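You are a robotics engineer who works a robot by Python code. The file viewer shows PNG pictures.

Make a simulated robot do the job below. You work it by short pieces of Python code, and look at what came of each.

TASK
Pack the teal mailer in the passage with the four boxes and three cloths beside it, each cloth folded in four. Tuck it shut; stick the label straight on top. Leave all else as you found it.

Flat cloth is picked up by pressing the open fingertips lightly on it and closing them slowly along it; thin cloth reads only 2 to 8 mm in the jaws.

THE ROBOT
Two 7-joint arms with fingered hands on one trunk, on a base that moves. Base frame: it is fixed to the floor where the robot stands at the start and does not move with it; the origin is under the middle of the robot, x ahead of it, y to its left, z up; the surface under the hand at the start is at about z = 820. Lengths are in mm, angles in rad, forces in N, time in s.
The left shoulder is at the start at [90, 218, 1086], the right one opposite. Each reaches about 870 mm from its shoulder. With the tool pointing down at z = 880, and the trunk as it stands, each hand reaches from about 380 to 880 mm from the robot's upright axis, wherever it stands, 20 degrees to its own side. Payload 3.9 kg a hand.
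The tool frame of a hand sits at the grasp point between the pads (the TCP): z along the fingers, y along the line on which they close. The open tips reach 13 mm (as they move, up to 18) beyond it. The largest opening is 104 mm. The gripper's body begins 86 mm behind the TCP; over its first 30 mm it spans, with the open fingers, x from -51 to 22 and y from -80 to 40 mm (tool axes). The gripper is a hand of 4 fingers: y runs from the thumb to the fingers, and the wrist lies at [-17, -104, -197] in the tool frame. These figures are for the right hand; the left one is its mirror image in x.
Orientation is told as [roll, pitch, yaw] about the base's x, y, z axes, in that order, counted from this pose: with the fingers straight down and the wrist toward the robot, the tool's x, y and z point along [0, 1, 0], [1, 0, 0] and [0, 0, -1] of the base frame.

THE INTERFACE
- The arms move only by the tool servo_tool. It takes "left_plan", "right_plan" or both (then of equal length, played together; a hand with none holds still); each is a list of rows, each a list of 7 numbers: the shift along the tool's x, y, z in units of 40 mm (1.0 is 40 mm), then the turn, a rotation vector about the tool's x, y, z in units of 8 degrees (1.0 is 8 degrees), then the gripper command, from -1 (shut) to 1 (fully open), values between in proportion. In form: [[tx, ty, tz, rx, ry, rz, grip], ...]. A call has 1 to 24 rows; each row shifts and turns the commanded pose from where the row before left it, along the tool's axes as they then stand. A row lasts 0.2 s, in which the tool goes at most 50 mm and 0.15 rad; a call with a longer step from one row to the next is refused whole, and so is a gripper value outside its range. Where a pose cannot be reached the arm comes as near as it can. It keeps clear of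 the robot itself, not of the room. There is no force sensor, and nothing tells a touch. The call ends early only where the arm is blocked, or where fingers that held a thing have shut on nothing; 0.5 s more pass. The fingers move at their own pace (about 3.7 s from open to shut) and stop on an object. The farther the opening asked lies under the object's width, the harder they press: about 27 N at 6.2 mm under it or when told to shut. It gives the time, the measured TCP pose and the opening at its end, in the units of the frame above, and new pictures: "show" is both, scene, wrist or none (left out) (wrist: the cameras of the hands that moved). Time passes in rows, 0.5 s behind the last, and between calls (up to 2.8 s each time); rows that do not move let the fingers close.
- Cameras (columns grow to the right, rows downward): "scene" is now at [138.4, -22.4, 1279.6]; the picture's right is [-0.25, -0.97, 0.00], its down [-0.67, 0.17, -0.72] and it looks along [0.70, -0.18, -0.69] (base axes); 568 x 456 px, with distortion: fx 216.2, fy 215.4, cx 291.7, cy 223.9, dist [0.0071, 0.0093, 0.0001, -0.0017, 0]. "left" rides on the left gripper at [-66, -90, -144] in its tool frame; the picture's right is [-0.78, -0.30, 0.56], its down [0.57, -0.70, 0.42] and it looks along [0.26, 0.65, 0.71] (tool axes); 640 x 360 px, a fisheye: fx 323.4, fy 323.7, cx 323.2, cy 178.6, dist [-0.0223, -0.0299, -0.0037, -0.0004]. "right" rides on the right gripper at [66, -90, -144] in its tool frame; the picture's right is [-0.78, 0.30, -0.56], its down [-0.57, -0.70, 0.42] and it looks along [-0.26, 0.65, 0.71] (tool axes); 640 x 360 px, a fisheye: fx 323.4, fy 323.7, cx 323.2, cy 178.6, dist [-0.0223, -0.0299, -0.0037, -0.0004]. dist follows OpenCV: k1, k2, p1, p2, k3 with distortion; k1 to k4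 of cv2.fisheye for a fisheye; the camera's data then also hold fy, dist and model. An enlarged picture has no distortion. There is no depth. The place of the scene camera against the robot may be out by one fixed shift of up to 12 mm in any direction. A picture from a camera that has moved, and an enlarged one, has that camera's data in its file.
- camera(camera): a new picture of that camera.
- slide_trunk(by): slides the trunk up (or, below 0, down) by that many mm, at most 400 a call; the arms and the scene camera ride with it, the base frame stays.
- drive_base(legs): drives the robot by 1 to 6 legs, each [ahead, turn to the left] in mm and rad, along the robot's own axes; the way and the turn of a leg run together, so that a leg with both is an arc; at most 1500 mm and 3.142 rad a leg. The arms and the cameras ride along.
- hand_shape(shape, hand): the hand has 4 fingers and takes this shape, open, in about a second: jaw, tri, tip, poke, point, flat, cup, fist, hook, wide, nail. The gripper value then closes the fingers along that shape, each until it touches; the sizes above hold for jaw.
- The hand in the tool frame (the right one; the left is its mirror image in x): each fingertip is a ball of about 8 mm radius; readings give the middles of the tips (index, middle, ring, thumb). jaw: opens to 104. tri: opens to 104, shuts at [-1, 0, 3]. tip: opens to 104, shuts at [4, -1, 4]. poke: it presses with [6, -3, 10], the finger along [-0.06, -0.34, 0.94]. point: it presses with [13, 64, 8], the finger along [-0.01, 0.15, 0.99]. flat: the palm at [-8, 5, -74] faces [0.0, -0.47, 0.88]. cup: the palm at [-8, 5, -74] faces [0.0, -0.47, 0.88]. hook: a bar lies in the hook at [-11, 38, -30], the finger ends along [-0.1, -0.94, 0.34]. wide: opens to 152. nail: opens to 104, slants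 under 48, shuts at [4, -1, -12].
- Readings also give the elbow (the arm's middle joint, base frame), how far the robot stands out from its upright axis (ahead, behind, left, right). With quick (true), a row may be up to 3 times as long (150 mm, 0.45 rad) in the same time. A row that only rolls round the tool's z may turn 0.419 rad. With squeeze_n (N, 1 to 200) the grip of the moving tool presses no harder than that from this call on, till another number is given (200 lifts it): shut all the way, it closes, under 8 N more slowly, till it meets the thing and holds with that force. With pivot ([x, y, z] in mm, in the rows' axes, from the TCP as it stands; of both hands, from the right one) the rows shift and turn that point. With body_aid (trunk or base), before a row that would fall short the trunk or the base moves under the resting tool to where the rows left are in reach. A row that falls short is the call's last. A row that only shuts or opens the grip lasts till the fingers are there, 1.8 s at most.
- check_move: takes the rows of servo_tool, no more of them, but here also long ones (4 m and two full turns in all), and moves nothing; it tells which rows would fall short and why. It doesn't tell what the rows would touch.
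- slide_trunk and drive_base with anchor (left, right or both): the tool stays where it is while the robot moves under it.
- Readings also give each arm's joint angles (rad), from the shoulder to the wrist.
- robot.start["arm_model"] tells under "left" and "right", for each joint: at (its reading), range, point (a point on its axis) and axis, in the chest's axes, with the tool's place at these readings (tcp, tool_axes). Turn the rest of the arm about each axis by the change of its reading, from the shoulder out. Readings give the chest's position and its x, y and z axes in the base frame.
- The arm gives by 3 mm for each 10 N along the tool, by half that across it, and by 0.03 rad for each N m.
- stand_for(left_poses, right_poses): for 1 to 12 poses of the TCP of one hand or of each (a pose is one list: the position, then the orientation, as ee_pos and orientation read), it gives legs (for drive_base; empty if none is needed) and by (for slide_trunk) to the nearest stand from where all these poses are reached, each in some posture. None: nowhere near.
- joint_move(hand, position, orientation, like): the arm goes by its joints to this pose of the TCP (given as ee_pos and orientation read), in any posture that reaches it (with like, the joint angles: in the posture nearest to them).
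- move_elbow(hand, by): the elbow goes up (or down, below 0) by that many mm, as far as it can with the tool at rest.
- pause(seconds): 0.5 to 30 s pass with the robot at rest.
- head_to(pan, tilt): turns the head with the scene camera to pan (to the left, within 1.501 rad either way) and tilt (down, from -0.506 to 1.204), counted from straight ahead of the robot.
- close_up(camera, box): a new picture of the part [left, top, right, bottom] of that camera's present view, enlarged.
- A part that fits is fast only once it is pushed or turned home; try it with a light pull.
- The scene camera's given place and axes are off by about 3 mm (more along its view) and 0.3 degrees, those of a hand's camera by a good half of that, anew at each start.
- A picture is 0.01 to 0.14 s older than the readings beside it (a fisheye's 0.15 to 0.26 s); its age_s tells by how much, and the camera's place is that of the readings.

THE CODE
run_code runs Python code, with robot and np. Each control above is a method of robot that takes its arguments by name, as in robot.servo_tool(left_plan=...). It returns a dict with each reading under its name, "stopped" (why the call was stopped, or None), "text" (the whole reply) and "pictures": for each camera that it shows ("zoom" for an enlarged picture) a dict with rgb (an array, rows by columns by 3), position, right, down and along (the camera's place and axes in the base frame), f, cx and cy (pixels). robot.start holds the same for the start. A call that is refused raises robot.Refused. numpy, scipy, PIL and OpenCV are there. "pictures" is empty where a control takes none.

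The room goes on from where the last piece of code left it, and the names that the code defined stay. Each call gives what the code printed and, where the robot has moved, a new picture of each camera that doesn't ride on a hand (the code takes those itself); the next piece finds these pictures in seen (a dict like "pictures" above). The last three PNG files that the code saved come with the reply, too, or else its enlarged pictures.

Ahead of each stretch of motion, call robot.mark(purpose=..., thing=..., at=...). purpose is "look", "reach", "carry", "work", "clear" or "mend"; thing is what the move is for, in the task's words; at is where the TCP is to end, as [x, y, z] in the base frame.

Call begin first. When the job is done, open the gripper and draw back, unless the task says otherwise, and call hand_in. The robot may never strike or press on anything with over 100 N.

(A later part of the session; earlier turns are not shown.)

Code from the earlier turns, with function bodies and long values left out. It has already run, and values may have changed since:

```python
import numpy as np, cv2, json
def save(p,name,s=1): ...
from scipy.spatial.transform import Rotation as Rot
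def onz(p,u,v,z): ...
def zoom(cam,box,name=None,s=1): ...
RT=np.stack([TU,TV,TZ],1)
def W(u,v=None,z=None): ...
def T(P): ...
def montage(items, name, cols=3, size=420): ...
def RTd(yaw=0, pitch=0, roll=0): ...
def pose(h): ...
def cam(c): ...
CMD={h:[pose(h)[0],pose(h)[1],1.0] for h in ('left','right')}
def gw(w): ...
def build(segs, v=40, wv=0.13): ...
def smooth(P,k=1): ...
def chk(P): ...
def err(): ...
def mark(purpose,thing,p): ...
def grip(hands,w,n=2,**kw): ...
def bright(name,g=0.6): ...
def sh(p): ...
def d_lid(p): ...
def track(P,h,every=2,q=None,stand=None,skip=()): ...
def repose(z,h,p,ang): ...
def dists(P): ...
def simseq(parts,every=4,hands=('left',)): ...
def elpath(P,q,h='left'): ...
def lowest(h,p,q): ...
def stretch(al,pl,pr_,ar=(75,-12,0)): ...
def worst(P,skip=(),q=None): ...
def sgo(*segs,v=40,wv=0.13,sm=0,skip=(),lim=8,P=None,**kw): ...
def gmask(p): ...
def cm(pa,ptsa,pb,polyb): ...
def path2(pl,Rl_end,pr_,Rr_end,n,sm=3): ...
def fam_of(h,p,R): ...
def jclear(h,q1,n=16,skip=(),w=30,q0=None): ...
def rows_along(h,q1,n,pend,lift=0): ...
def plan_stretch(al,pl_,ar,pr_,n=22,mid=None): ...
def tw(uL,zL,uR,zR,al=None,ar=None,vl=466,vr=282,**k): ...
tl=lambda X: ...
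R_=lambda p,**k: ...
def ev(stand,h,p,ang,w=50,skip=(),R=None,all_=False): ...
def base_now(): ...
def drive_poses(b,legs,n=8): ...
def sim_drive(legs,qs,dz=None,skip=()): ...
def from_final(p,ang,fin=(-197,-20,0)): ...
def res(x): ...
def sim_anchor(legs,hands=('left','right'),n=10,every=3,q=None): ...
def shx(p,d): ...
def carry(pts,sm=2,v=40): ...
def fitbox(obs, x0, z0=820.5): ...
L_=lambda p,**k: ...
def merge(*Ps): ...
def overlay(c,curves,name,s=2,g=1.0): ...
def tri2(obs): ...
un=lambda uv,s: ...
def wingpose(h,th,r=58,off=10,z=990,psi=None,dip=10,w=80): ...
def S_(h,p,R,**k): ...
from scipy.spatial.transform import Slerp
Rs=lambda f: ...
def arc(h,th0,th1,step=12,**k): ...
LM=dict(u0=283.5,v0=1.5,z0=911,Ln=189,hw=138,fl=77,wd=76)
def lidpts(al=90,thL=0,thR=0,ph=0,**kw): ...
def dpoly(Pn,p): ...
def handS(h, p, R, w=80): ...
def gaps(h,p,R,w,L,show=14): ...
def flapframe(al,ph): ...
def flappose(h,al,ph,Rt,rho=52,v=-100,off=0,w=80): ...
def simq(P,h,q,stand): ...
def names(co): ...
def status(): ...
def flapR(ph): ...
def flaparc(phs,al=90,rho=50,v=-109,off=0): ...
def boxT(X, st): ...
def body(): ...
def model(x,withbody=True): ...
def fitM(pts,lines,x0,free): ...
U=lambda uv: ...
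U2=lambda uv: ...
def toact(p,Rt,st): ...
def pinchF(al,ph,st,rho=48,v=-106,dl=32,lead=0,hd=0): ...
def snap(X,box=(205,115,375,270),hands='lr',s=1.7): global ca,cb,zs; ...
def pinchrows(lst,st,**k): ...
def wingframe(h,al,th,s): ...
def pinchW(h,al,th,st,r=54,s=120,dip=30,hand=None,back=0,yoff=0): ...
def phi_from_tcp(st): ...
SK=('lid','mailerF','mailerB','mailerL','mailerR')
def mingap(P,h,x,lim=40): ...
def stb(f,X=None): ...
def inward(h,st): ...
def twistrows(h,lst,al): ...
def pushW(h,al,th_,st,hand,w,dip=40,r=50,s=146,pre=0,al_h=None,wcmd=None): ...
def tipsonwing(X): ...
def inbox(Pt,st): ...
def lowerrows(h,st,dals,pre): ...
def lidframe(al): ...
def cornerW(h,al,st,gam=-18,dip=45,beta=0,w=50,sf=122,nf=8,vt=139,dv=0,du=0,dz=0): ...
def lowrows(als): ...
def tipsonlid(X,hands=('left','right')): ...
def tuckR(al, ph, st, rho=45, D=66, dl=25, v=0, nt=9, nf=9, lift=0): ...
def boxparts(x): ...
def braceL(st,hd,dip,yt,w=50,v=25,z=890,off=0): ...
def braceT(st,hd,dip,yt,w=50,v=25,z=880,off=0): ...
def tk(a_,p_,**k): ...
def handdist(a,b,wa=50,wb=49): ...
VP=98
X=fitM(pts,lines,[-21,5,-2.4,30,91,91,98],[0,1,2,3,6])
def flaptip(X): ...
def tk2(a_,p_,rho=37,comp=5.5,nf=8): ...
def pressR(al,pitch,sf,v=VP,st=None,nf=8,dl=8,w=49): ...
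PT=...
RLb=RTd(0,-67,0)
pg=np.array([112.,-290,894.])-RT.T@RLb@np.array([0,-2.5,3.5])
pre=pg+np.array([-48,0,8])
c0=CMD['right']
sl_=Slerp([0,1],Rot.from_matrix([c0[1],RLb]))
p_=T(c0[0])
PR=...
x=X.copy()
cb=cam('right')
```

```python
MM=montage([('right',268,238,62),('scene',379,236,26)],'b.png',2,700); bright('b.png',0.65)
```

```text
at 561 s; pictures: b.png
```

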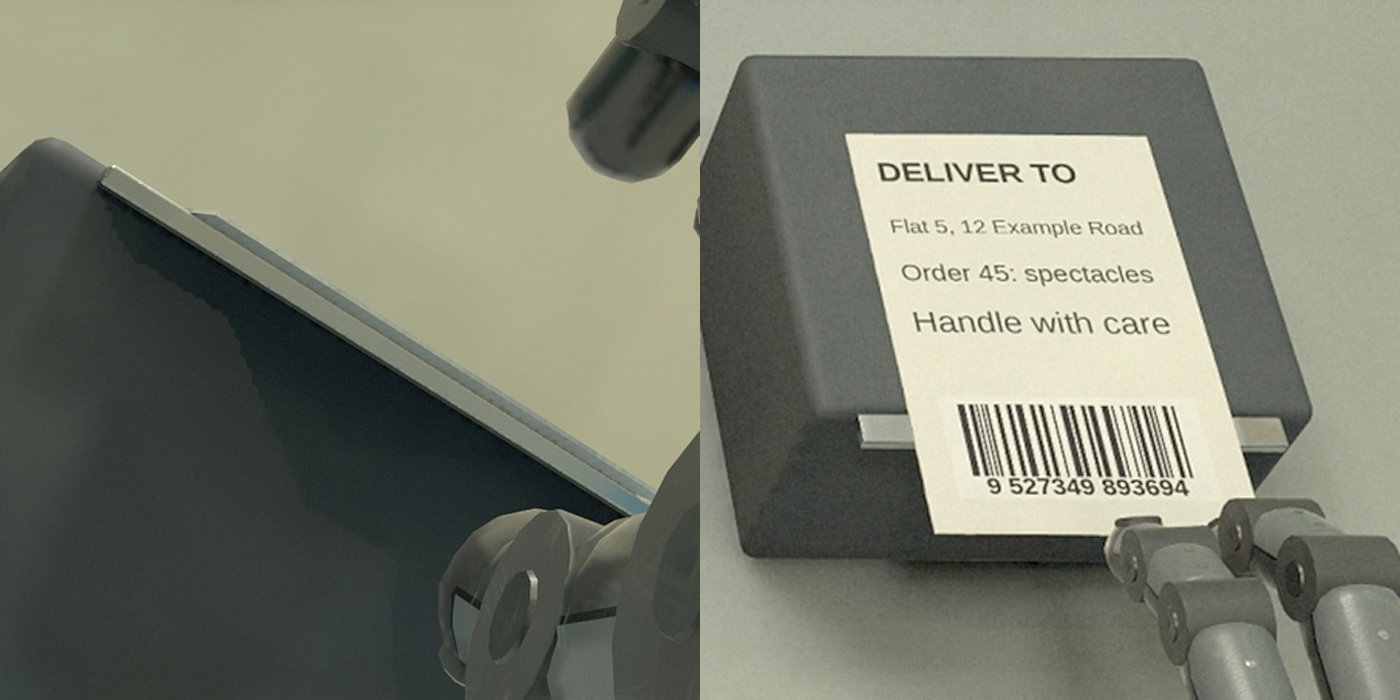

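```python
s_=sh(MM[1]); r_c=MM[0]
print('label corner',tri2([(s_,(932,534)),(r_c,(214,214))]))
print('bar corner',tri2([(s_,(863,443)),(r_c,(113,166))]))
for n_m,uv in dict(nl=(932,534),fl=(846,134),fr=(1147,136),r_mid=(1253,497),n_mid=(1100,535)).items(): print(n_m,[T(onz(s_,*uv,zz)).round(1)[:2].tolist() for zz in (890,894)])
print('cam',T(r_c['position']).round(0))
# mailer now
zs=sh(zoom('scene',(228,195,348,280))); save(zs,'a.png',2)
```

```text
label corner (array([  98.5, -249.3,  894.4]), np.float64(0.6))
bar corner (array([ 122.4, -237.7,  894.7]), np.float64(0.7))
nl [[101.0, -251.7], [98.8, -250.1]]
fl [[216.7, -253.1], [213.7, -251.5]]
fr [[216.8, -329.8], [213.8, -327.6]]
r_mid [[111.5, -328.8], [109.2, -326.6]]
n_mid [[101.1, -290.6], [98.9, -288.7]]
cam [-106. -225.  877.]
at 561 s; pictures: a.png
```

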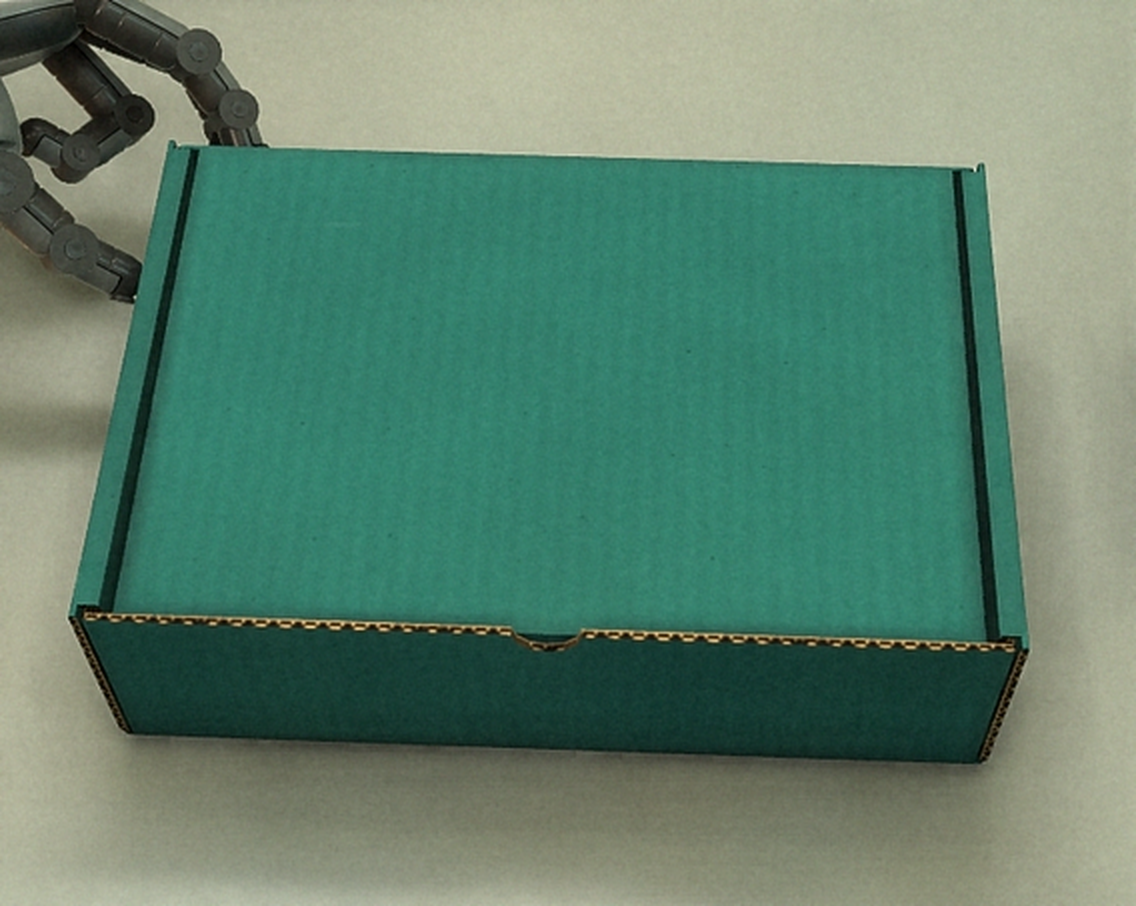

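```python
RLb=RTd(0,-68,0); pg=np.array([111.5,-288,896.5])-RT.T@RLb@np.array([-1,-2.5,3.5]); print(pg)
PR=smooth(build([S_('right',pg+[-18,0,2],RLb,w=34,v=20),S_('right',pg,RLb,w=30,v=10)]),1)
mark('reach','label',pg)
sgo(P=PR,skip=SK+('disp',)); status()
MM=montage([('right',300,230,75),('scene',379,240,26)],'b.png',2,640); bright('b.png',0.65)
```

```text
[ 109.19137299 -287.          900.12908271]
clear {'right': (44, 'flange', 'table', 3)}
t 562.5 stopped None
left T [250.1 151.9 883.3] ypr [-33.5  -1.6 -52.1] grip 49.9 tri elbow [ -73.  324. 1124.] q [ 0.69  0.55 -0.42  0.82  1.86 -1.26 -0.5 ]
right T [ 108.8 -286.9  899.2] ypr [  0.1 -68.    0.1] grip 27.6 tri elbow [-188. -480. 1160.] q [ 0.4   1.12 -1.64  1.55 -1.41 -1.58  2.7 ]
base [-355.  -14.] 0.5 chest z 1296.0 out [690.0, 240.0, 410.0, 530.0]
at 562 s; pictures: scene, b.png
```

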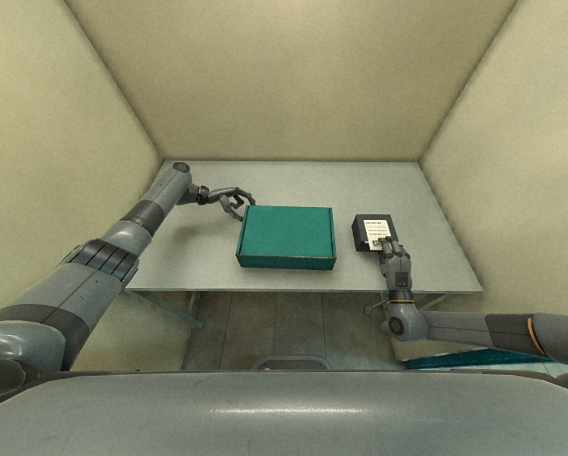

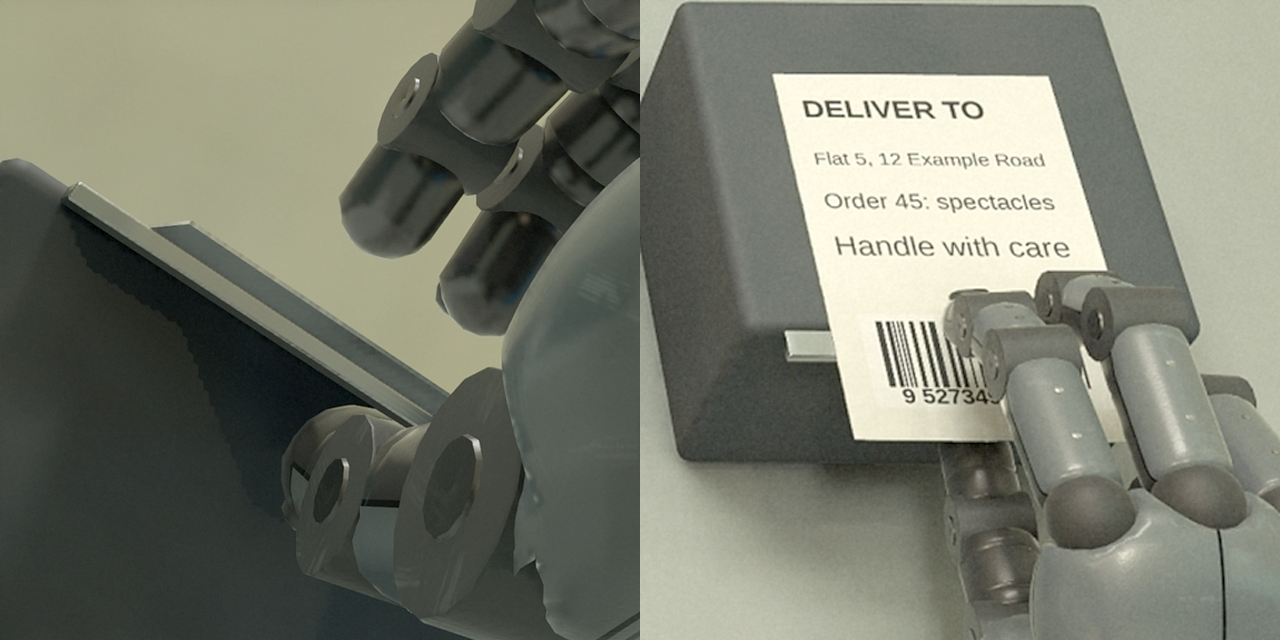

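```python
grip('right',0,1,squeeze_n=14); status(); err()
MM=montage([('right',300,230,75),('scene',379,236,28)],'b.png',2,640); bright('b.png',0.65)
ML=montage([('left',540,140,45)],'l.png',1,600)
```

```text
t 564.6 stopped None
left T [249.9 152.1 883.3] ypr [-33.5  -1.6 -52.1] grip 49.9 tri elbow [ -72.  324. 1125.] q [ 0.69  0.55 -0.42  0.82  1.86 -1.26 -0.5 ]
right T [ 109.4 -286.8  900. ] ypr [  0.3 -68.2  -0.1] grip 0.0 tri elbow [-188. -480. 1160.] q [ 0.4   1.12 -1.64  1.55 -1.41 -1.59  2.7 ]
base [-355.  -14.] 0.5 chest z 1296.0 out [690.0, 240.0, 410.0, 530.0]
left meas-cmd [-0.3 -0.4  0.4] rot [-0.1   0.03  0.12] w 49.9 tips [[-9.8, 32.1, 4.3], [10.8, 32.4, 3.5], [30.0, -7.6, -54.4], [0.1, -33.3, 3.0]]
right meas-cmd [ 0.2  0.2 -0.1] rot [-0.04 -0.18  0.19] w 0.0 tips [[6.9, 5.3, 4.4], [-11.5, 5.9, 3.8], [-29.5, -6.3, -60.1], [-0.6, -6.8, 2.0]]
at 565 s; pictures: scene, b.png, l.png
```

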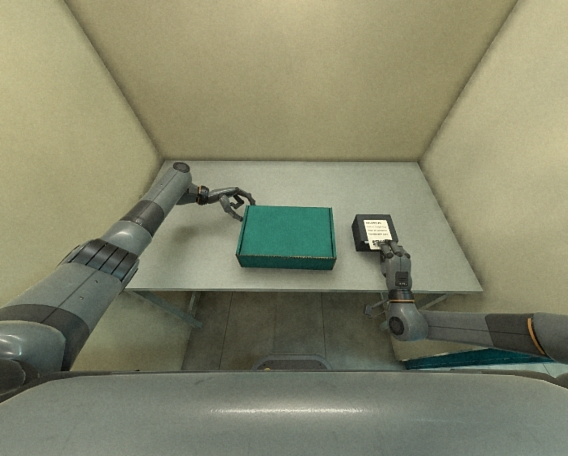

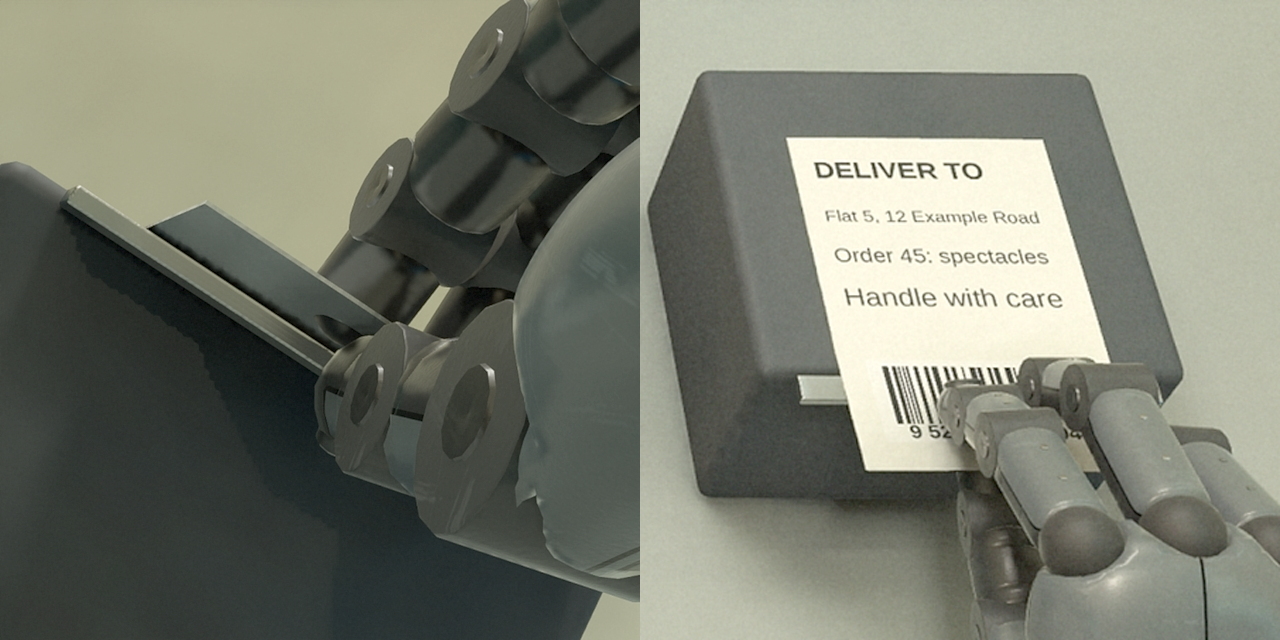

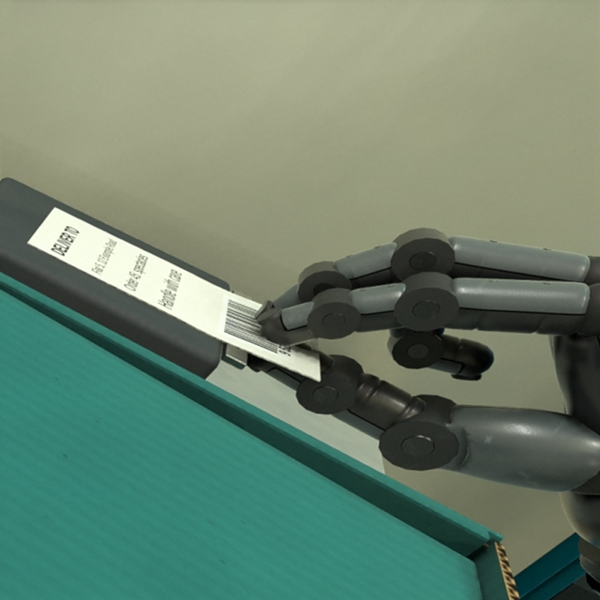

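```python
PR={'right':[[W(*(pg+np.array([du,0,dz]))),RLb,gw(0)] for du,dz in ((0,5),(0.5,12),(2,20),(5,30),(8,40),(11,50))]}
mark('carry','label',pg+[11,0,50])
sgo(P=PR,skip=SK+('disp',),squeeze_n=14); status(); err()
MM=montage([('right',300,210,110),('scene',380,232,28)],'b.png',2,640); bright('b.png',0.65)
ML=montage([('left',545,125,50)],'l.png',1,600)
```

```text
clear {'right': (43, 'upper', 'wallR', 5)}
t 566.2 stopped None
left T [249.9 151.8 883.5] ypr [-33.6  -1.6 -52.1] grip 49.9 tri elbow [ -72.  324. 1125.] q [ 0.69  0.55 -0.42  0.82  1.86 -1.26 -0.5 ]
right T [ 119.4 -287.2  949.5] ypr [  0.2 -67.9  -0.1] grip 0.0 tri elbow [-192. -497. 1195.] q [ 0.43  1.25 -1.61  1.74 -1.39 -1.53  2.64]
base [-355.  -14.] 0.5 chest z 1296.0 out [690.0, 240.0, 410.0, 550.0]
left meas-cmd [-0.2 -0.7  0.6] rot [-0.1   0.03  0.01] w 49.9 tips [[-9.8, 32.1, 4.3], [10.8, 32.4, 3.5], [30.0, -7.6, -54.4], [0.1, -33.3, 3.0]]
right meas-cmd [-0.8 -0.2 -0.6] rot [-0.04  0.1   0.07] w 0.0 tips [[6.9, 5.3, 4.4], [-10.5, 4.5, 4.1], [-30.5, -4.5, -64.0], [0.3, -5.9, 2.3]]
at 566 s; pictures: scene, b.png, l.png
```

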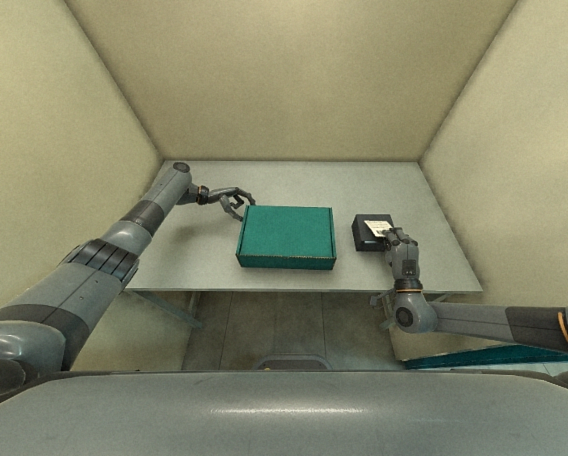

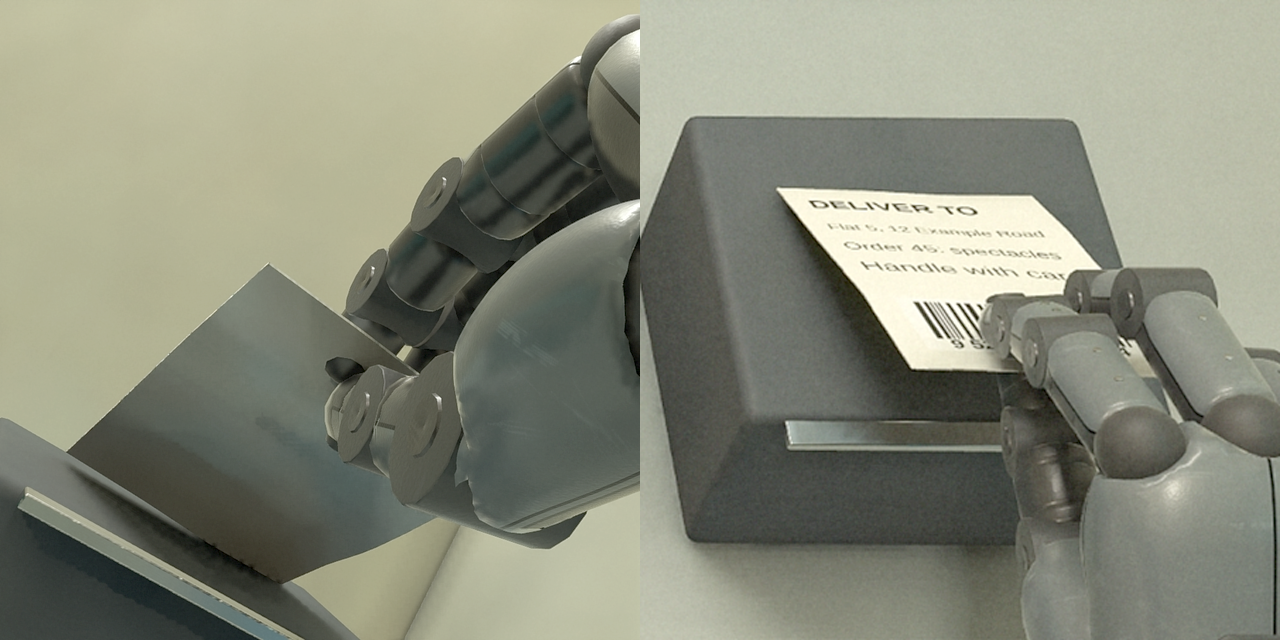

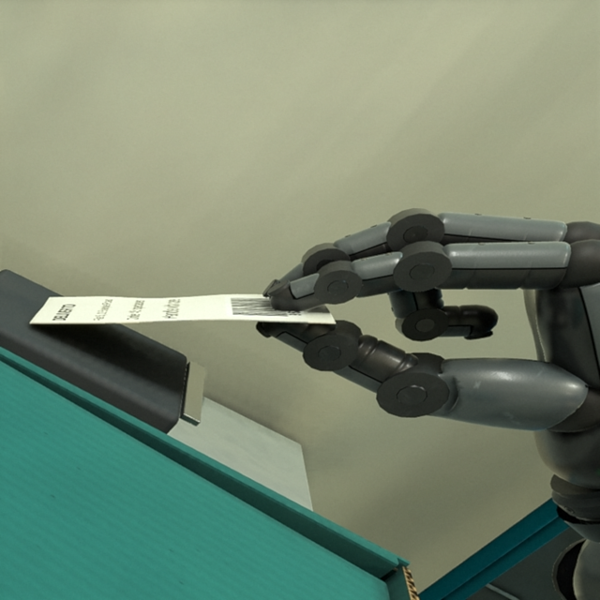

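```python
U3=lambda uv:un(uv,2)
pts=[(zs,('rim',1),U3((71,617))),(zs,('rim',2),U3((1028,651))),(zs,('rim',0),U3((172,143))),(zs,('rim',3),U3((983,165))),(zs,('front',1),U3((129,733))),(zs,('front',2),U3((984,762)))]
X=fitM(pts,[],[-25,5,-2,0,91,91,90],[0,1,2])
ed={k:[T(onz(zs,*U3(p),911))[:2] for p in v] for k,v in dict(front=[(90,616),(1010,647)],back=[(200,146),(950,169)],left=[(106,605),(194,152)],right=[(992,635),(957,173)]).items()}
for k,(a_,b_) in ed.items(): d=b_-a_; print(k,a_.round(1),b_.round(1),np.degrees(np.arctan2(d[1],d[0])).round(2))
LC=boxT([189,1.5,911],X); print('lid centre',LC.round(1))
s_=sh(MM[1]); l_=ML[0]
for nm,a_,b_ in (('far left',(777,188),(30,323)),('near left',(912,369),(335,323)),('far right',(1033,196),(50,297))): print(nm,tri2([(s_,a_),(l_,b_)]))
print('near left r',tri2([(s_,(912,369)),(MM[0],(268,263))]))
```

```text
fit [-26.3   4.8  -1.6   0.   91.   91.   90. ] res [ 0.8 -0.4 -0.4 -0.9  0.3 -0.1 -0.3  0.2 -0.1  0.8 -0.4  0.9]
front [ 69.2 152. ] [  61.2 -133.9] -91.6
back [261.8 141.5] [ 253.4 -132.5] -91.75
left [ 73.  147.6] [258.9 143.4] -1.3
right [  65.2 -128.8] [ 251.5 -134.9] -1.9
lid centre [162.7   6.3 911. ]
far left (array([ 208.7, -251.1,  891.6]), np.float64(4.1))
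near left (array([ 109.8, -252.2,  946.5]), np.float64(4.4))
far right (array([ 207.6, -327.8,  889.3]), np.float64(4.4))
near left r (array([ 109.9, -250.5,  954.2]), np.float64(0.5))
at 566 s; pictures: none, as the robot has not moved
```

```python
RPl=RTd(-1.3,-68,0); hov=np.array([130.,8,988])
PR=smooth(build([S_('right',pg+[15,0,68],RLb,v=10),S_('right',pg+[18,8,95],RLb,v=15),S_('right',(129,-200,1003),RPl,v=30),S_('right',(130,-50,1000),RPl,v=36),S_('right',hov,RPl,v=20)]),1)
cl=CMD['left']; RP=RTd(-91.6,-6,0); sl_=Slerp([0,1],Rot.from_matrix([cl[1],RP])); p_=T(cl[0])
PLf=smooth(build([S_('left',p_+[10,14,25],cl[1],v=15),S_('left',(258,165,950),sl_(0.25).as_matrix(),v=25,w=0),S_('left',(232,130,975),sl_(0.75).as_matrix()),S_('left',(214,90,968),RP,v=25)]),1)
print([next(iter(gaps('left',T(p[0]),p[1],50,boxparts(X),30).items()),None) for p in PLf['left']])
PP=merge(PLf,PR); print(len(PLf['left']),len(PR['right']),handdist(PP['left'][-1],PP['right'][-1],0,0))
track(PP,'left',4,skip=SK); track(PP,'right',4,skip=SK); print(chk(PP))
```

```text
[('itip-back', 4.3), ('itip-back', 7.5), ('itip-back', 10.4), ('itip-back', 15.5), ('mtip-back', 21.3), ('mtip-back', 28.8), None, None, None, None, None, None, None, None]
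14 15 66.62705406044715
l 0  tcp [253 157 891] wr [255 354 996] el [ -70  325 1129] m 0.73 j 6 q4 0.8 (74, 'palm', 'table')
l 4  tcp [259 165 936] wr [ 273  355 1054] el [ -68  341 1143] m 0.67 j 6 q4 0.9 (131, 'palm', 'table')
l 8  tcp [242 144 965] wr [ 272  306 1115] el [ -76  357 1147] m 0.64 j 6 q4 1.2 (183, 'upper', 'wallL')
l 12  tcp [220 103 970] wr [ 244  234 1149] el [ -84  363 1144] m 0.68 j 6 q4 1.5 (177, 'upper', 'wallL')
l 14  tcp [214  90 968] wr [ 234  214 1153] el [ -85  363 1142] m 0.7 j 6 q4 1.6 (177, 'upper', 'wallL')
worst (74, 'palm', 'table', 0)
r 0  tcp [ 122 -287  959] wr [ -99 -304  936] el [-192 -500 1201] m 0.38 j 7 q4 1.8 (37, 'thumb', 'disp')
r 4  tcp [ 128 -253  998] wr [ -94 -268  975] el [-186 -500 1208] m 0.5 j 6 q4 1.9 (40, 'upper', 'wallR')
r 8  tcp [ 129 -140 1002] wr [ -92 -152  979] el [-151 -449 1139] m 0.44 j 6 q4 1.9 (91, 'upper', 'wallR')
r 12  tcp [130 -31 996] wr [-92 -42 973] el [-124 -365 1083] m 0.4 j 6 q4 1.7 (131, 'flange', 'table')
r 14  tcp [130   8 988] wr [-92  -4 965] el [-119 -329 1068] m 0.39 j 6 q4 1.6 (123, 'flange', 'table')
worst (35, 'upper', 'wallR', 2)
every row is in reach
at 566 s; pictures: scene
```

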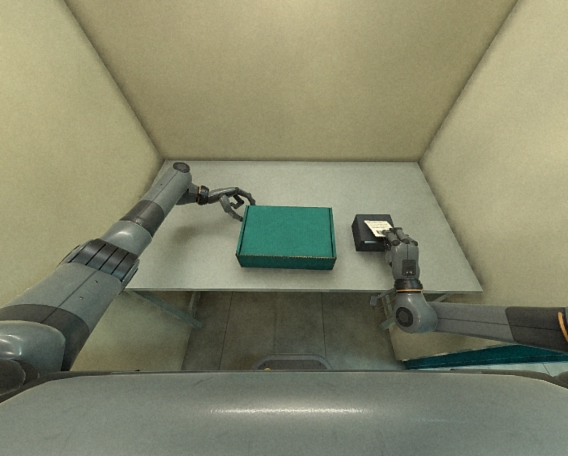

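```python
mark('carry','label',hov)
sgo(P={h:PP[h][:4] for h in PP},skip=SK); status()
MM=montage([('right',280,230,120),('scene',378,228,30)],'b.png',2,640); bright('b.png',0.65)
ca=cam('left'); save(ca,'l.png',1.5)
```

```text
clear {'left': (74, 'palm', 'table', 0), 'right': (35, 'upper', 'wallR', 2)}
t 567.5 stopped None
left T [259.4 166.6 922. ] ypr [-38.2  -3.8 -48.3] grip 37.9 tri elbow [ -67.  335. 1139.] q [ 0.72  0.6  -0.42  0.87  1.85 -1.33 -0.51]
right T [ 126.6 -273.5  992. ] ypr [  0.2 -67.9   0. ] grip 0.0 tri elbow [-189. -505. 1220.] q [ 0.49  1.33 -1.61  1.89 -1.35 -1.51  2.56]
base [-355.  -14.] 0.5 chest z 1295.6 out [700.0, 240.0, 420.0, 560.0]
at 567 s; pictures: scene, b.png, l.png
```

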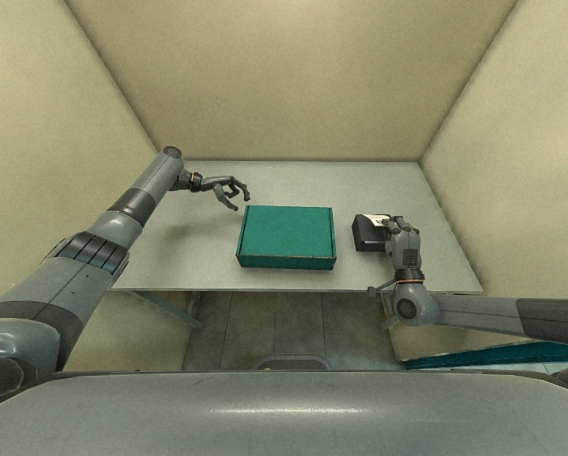

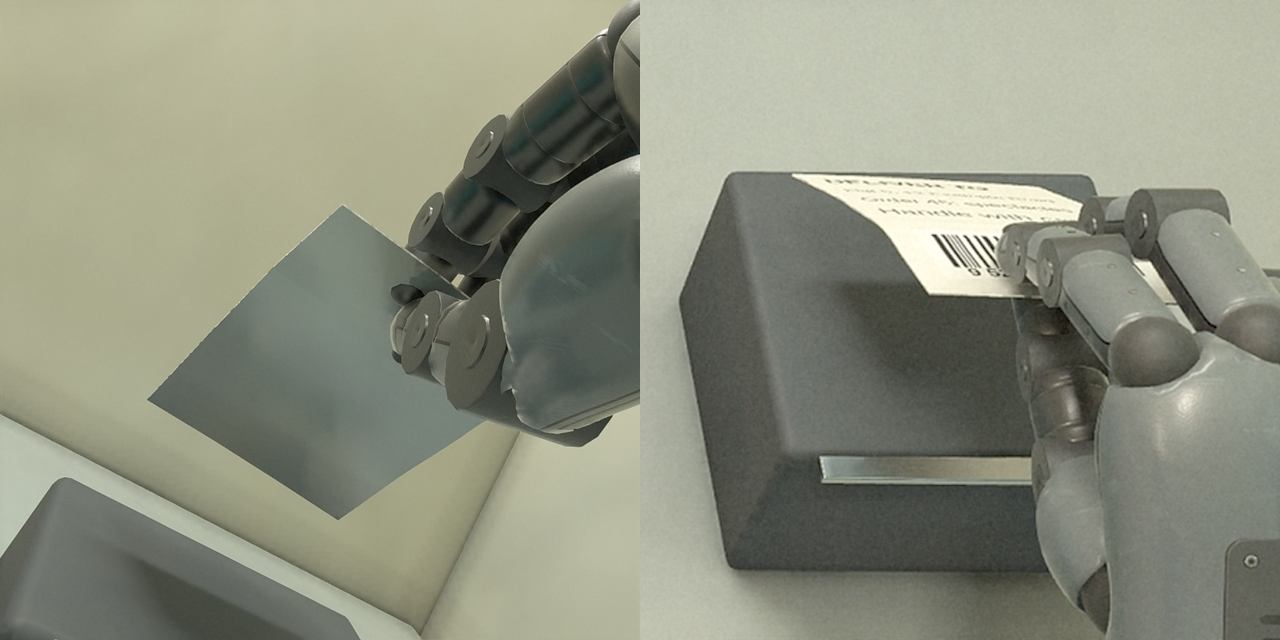

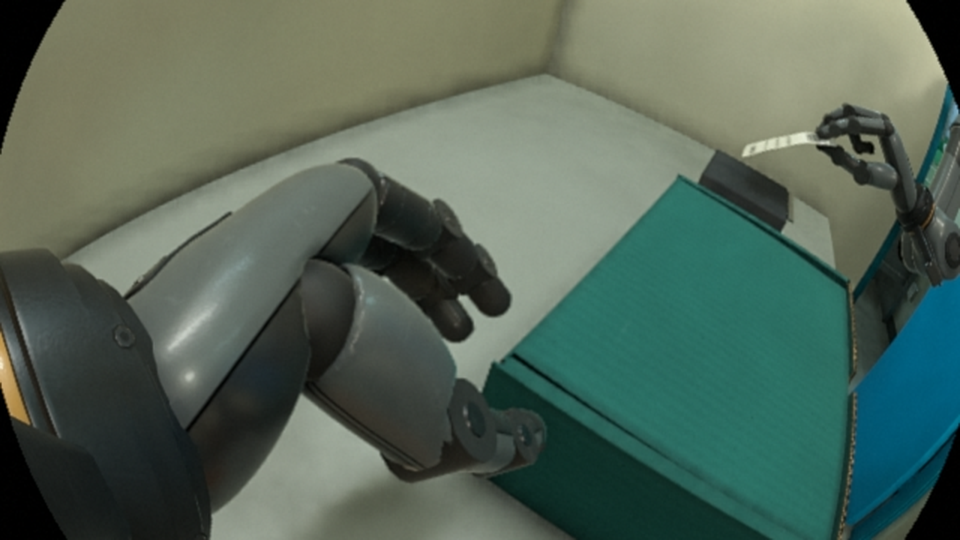

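```python
s_=sh(MM[1]); r_c=MM[0]; LP={}
for nm,a_,b_ in (('far left',(792,174),(148,400)),('near left',(929,294),(343,205)),('far right',(1045,187),(338,519))):
    LP[nm]=tri2([(s_,a_),(r_c,b_)]); print(nm,LP[nm],(LP[nm][0]-T(pose('right')[0])).round(1))
print(np.linalg.norm(LP['far left'][0]-LP['far right'][0]),np.linalg.norm(LP['far left'][0]-LP['near left'][0]))
```

```text
far left (array([ 209.8, -235.1,  929.6]), np.float64(0.7)) [ 83.2  38.4 -62.4]
near left (array([ 117.8, -236.7,  996.7]), np.float64(0.2)) [-8.8 36.8  4.7]
far right (array([ 209. , -312.4,  925.8]), np.float64(1.7)) [ 82.4 -38.9 -66.2]
77.39748057915062 113.88138566069524
at 567 s; pictures: none, as the robot has not moved
```

```python
RPl=RTd(-1.6,-68,0); hov=np.array([136.5,7.4,990])
PR=smooth(build([S_('right',(130,-200,1004),RPl,v=30),S_('right',(135,-50,1001),RPl,v=36),S_('right',hov,RPl,v=18)]),1)
PQ=merge({'left':PP['left'][4:]},PR)
mark('carry','label',hov)
sgo(P=PQ,skip=SK); status(); err()
MM=montage([('right',280,230,120),('scene',288,228,48)],'b.png',2,700); bright('b.png',0.75)
ca=cam('left'); save(ca,'l.png',1.5)
```

```text
clear {'left': (131, 'palm', 'table', 0), 'right': (42, 'upper', 'wallR', 0)}
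t 570.4 stopped None
left T [213.8  90.5 968.8] ypr [-91.4  -6.1   0.1] grip 0.0 tri elbow [ -87.  363. 1141.] q [ 0.67  0.72 -0.59  1.6   1.57 -1.31 -0.97]
right T [136.3   7.9 990.2] ypr [ -1.3 -68.   -0.2] grip 0.0 tri elbow [-116. -328. 1070.] q [ 0.56  0.47 -1.55  1.6  -1.24 -1.62  1.98]
base [-355.  -14.] 0.5 chest z 1296.3 out [640.0, 240.0, 460.0, 380.0]
left meas-cmd [-0.2  0.5  0.8] rot [-0.13 -0.11  0.23] w 0.0 tips [[-6.8, 5.1, 4.1], [10.9, 3.9, 2.7], [30.3, -6.5, -60.2], [-0.3, -6.4, 2.0]]
right meas-cmd [-0.2  0.5  0.2] rot [-0.09 -0.01  0.08] w 0.0 tips [[6.7, 6.0, 2.9], [-11.0, 5.1, 3.0], [-29.8, -3.5, -64.5], [0.3, -5.9, 2.3]]
at 570 s; pictures: scene, b.png, l.png
```

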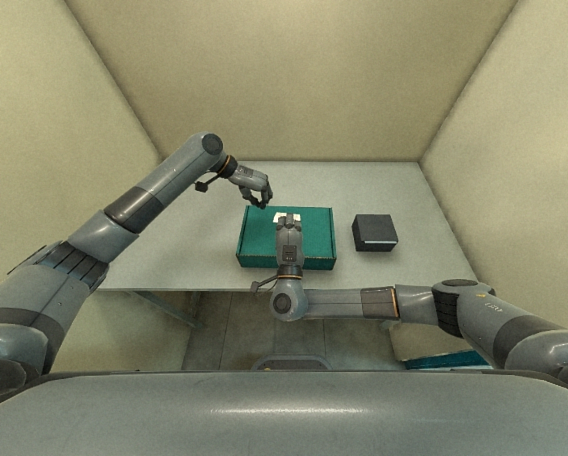

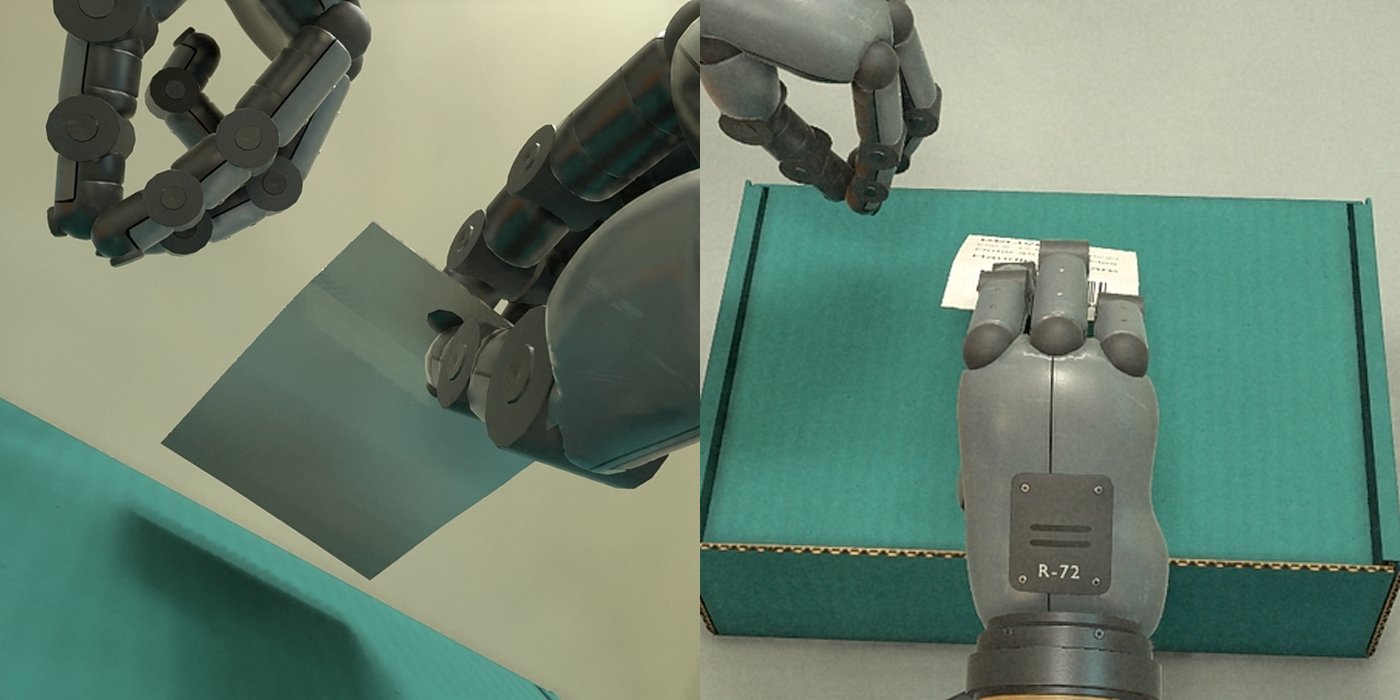

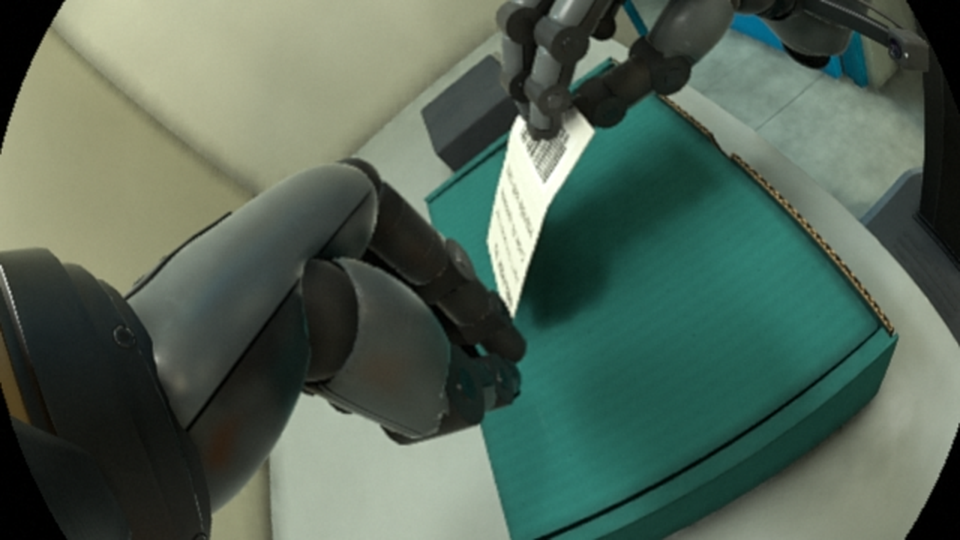

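```python
s_=sh(MM[1]); r_c=MM[0]; LP={}
for nm,a_,b_,c_ in (('far left',(968,235),(161,442),(513,316)),('near left',(941,306),(374,222),(594,132)),('far right',(1135,252),(369,579),(487,241))):
    LP[nm]=tri2([(s_,a_),(r_c,b_)]); t3=tri2([(s_,a_),(r_c,b_),(ca,U2(c_))]); print(nm,LP[nm],t3,'in box',inbox(LP[nm][0],X).round(1)-[189,1.5,911])
d=LP['far left'][0]-LP['near left'][0]; print('left edge heading',np.degrees(np.arctan2(d[1],d[0])).round(1))
d=LP['far left'][0]-LP['far right'][0]; print('far edge heading',np.degrees(np.arctan2(d[1],d[0])).round(1)-90)
for nm,uv in dict(BL=(750,180),BR=(1368,199),FRt=(1399,566)).items(): print(nm,inbox(T(onz(s_,*uv,911)),X).round(1))
```

```text
far left (array([219.1,  43.6, 926.6]), np.float64(0.3)) (array([215.3,  43. , 928.9]), np.float64(2.2)) in box [55.3 38.9 15.6]
near left (array([129.1,  45.3, 995. ]), np.float64(0.0)) (array([131.6,  45.7, 993.2]), np.float64(2.5)) in box [-34.7  38.1  84. ]
far right (array([214.3, -32.5, 921.3]), np.float64(0.3)) (array([215.1, -32.1, 920. ]), np.float64(1.7)) in box [ 52.6 -37.3  10.3]
left edge heading -1.1
far edge heading -3.5999999999999943
BL [286.5 148.9 911. ]
BR [ 285.6 -146.3  911. ]
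FRt [  92.6 -145.2  911. ]
at 570 s; pictures: none, as the robot has not moved
```

```python
PR={'right':[[W(*p),RPl,gw(0)] for p in [(137,7.2,984),(137.5,7.2,977),(136,7.2,971),(133,7.3,964),(130,7.4,957),(128,7.4,953)]]}
PLf=smooth(build([S_('left',(205,40,958),RP,v=14),S_('left',(202,12,945),RP,v=14)]),1)
PQ=merge(PLf,PR); print(handdist(PQ['left'][-1],PQ['right'][-1],0,0),gaps('right',T(PR['right'][-1][0]),RPl,0,boxparts(X),20))
mark('carry','label',(128,7.4,953))
sgo(P=PQ,skip=SK); status(); err()
MM=montage([('right',280,230,120),('scene',288,228,48)],'b.png',2,700); bright('b.png',0.75)
ca=cam('left'); save(ca,'l.png',1.5)
```

```text
39.852182821905615 {'thumb-panel': 7.7, 'thumb-F': 8.3, 'thumb-frontw': 8.6}
clear {'left': (181, 'palm', 'table', 6), 'right': (88, 'flange', 'table', 5)}
t 572.3 stopped None
left T [201.3  11.3 945.9] ypr [-91.4  -6.1   0.1] grip 0.0 tri elbow [ -75.  328. 1124.] q [ 0.69  0.58 -0.7   1.6   1.44 -1.22 -0.86]
right T [127.4   7.7 952.9] ypr [ -1.4 -68.   -0.1] grip 1.0 tri elbow [-124. -318. 1061.] q [ 0.53  0.43 -1.59  1.49 -1.26 -1.64  2.06]
base [-355.  -14.] 0.5 chest z 1295.8 out [620.0, 240.0, 420.0, 380.0]
left meas-cmd [-0.7 -0.7  0.9] rot [-0.13 -0.11  0.23] w 0.0 tips [[-6.8, 5.1, 4.1], [10.6, 2.9, 3.0], [30.3, -6.5, -60.2], [-0.3, -5.6, 2.5]]
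right meas-cmd [-0.6  0.3 -0.1] rot [-0.04 -0.01  0.13] w 1.0 tips [[6.7, 6.0, 2.9], [-11.0, 5.1, 3.0], [-29.8, -3.5, -64.5], [0.2, -6.8, 1.7]]
at 572 s; pictures: scene, b.png, l.png
```

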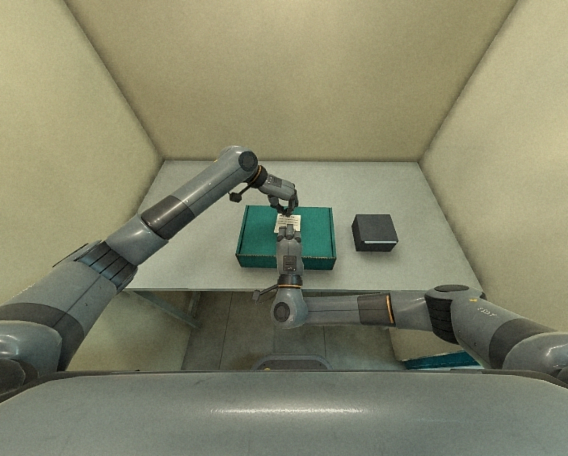

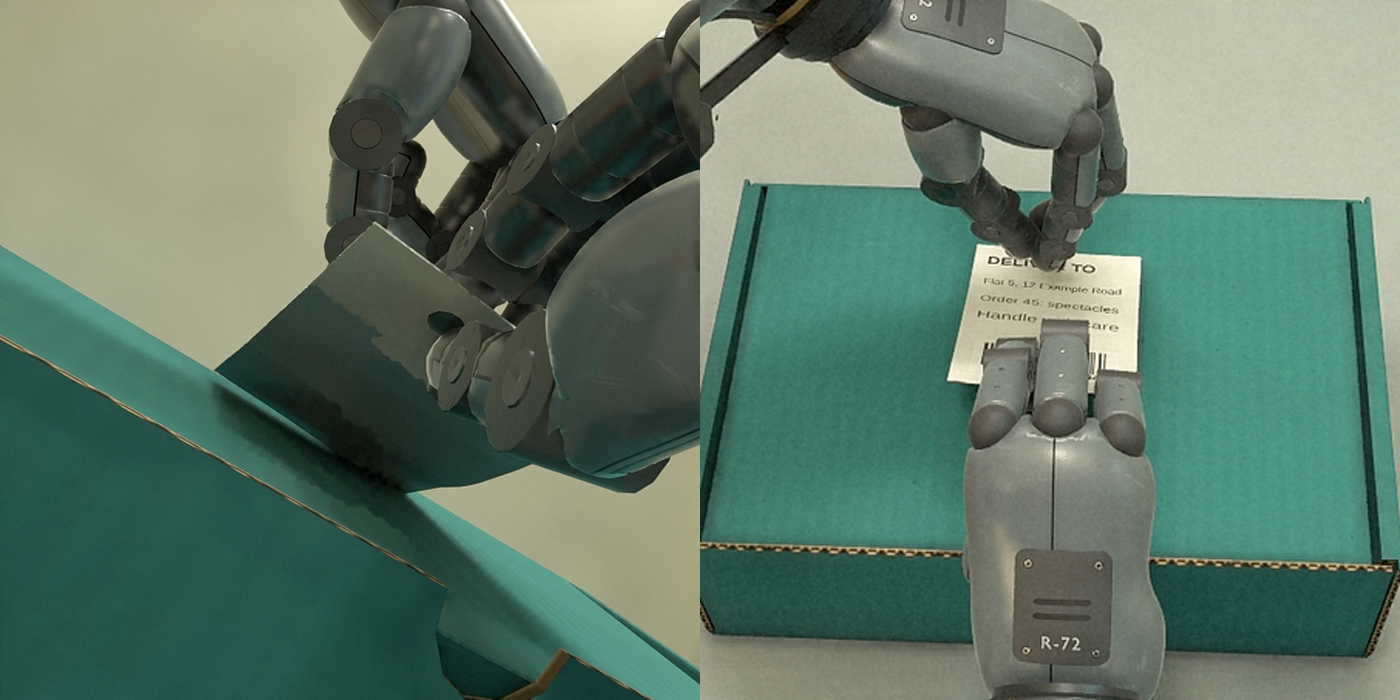

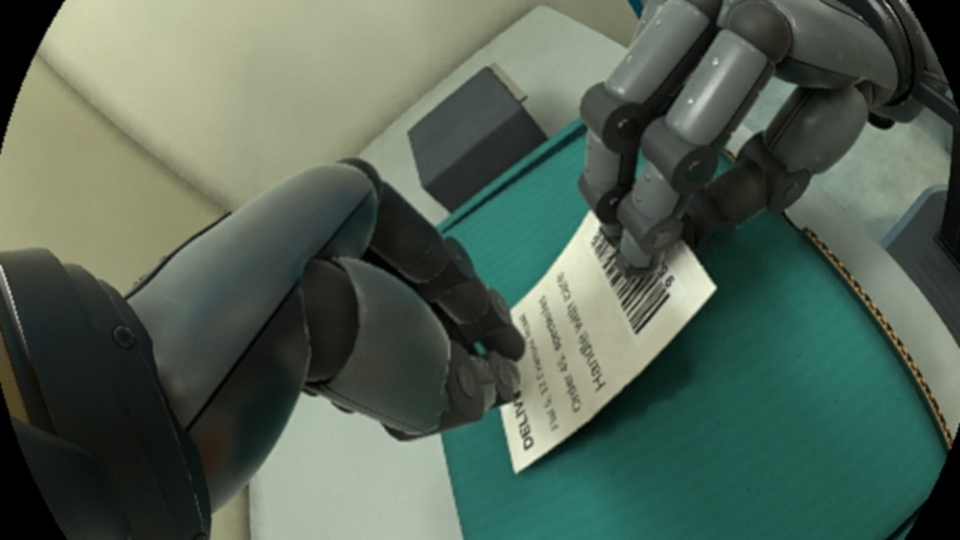

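```python
s_=sh(MM[1]); r_c=MM[0]
t=tri2([(s_,(976,244)),(ca,U2((517,472))),(r_c,(216,369))]); print('far left',t,inbox(t[0],X).round(1)-[189,1.5,911])
t=tri2([(s_,(976,244)),(r_c,(216,369))]); print('far left',t,inbox(t[0],X).round(1)-[189,1.5,911])
t=tri2([(s_,(947,380)),(r_c,(374,222))]); print('near left',t,inbox(t[0],X).round(1)-[189,1.5,911])
for nm,uv in dict(fl=(976,244),fr=(1141,257)).items(): print(nm,inbox(T(onz(s_,*uv,912)),X).round(1)-[189,1.5,911])
print('right edge',[inbox(T(onz(s_,*uv,zz)),X).round(1)-[189,1.5,911] for uv,zz in (((1139,310),925),((1136,368),948))])
```

```text
far left (array([223.4,  40.3, 913.5]), np.float64(0.5)) [59.7 35.7  2.5]
far left (array([224.1,  40.4, 913.3]), np.float64(0.3)) [60.4 35.8  2.3]
near left (array([119.5,  44.9, 957.6]), np.float64(0.3)) [-44.3  37.4  46.6]
fl [61.4 35.7  1. ]
fr [ 56.6 -40.9   1. ]
right edge [array([ 16.9, -40.1,  14. ]), array([-29.4, -38.8,  37. ])]
at 572 s; pictures: none, as the robot has not moved
```

```python
RPl=RTd(0.2,-68,0)
PR={'right':[[W(*p),RPl,gw(0)] for p in [(128.5,5.6,952.5),(129,4.8,951.5),(129.5,4.8,951),(130,4.8,950.5),(130,4.8,950.5)]]}
PLf={'left':[[W(*p),RP,gw(0)] for p in [(203,7,940),(204,4,934),(204,3,928),(204,3,924),(204,3,921.5)]]}
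mark('work','label',(204,3,921.5))
sgo(P=merge(PLf,PR),skip=SK); status(); err()
MM=montage([('right',280,230,120),('scene',288,228,48)],'b.png',2,700); bright('b.png',0.75)
ca=cam('left'); save(ca,'l.png',1.5)
```

```text
clear {'left': (158, 'palm', 'table', 4), 'right': (85, 'flange', 'table', 3)}
t 573.8 stopped None
left T [203.4   2.8 922.3] ypr [-91.4  -6.1   0.1] grip 0.0 tri elbow [ -75.  316. 1117.] q [ 0.69  0.54 -0.73  1.54  1.42 -1.18 -0.9 ]
right T [129.9   5.1 950.3] ypr [  0.2 -68.   -0.2] grip 1.0 tri elbow [-122. -324. 1064.] q [ 0.54  0.45 -1.6   1.49 -1.27 -1.61  2.09]
base [-355.  -14.] 0.5 chest z 1295.8 out [630.0, 240.0, 410.0, 380.0]
left meas-cmd [-0.6 -0.2  0.8] rot [-0.13 -0.11  0.23] w 0.0 tips [[-6.8, 5.1, 4.1], [10.6, 2.9, 3.0], [29.9, -5.9, -58.7], [-0.3, -5.6, 2.5]]
right meas-cmd [-0.1  0.3 -0.2] rot [-0.06  0.05 -0.18] w 1.0 tips [[6.7, 6.0, 2.9], [-11.0, 5.1, 3.0], [-29.8, -3.5, -64.5], [0.2, -6.8, 1.7]]
at 574 s; pictures: scene, b.png, l.png
```

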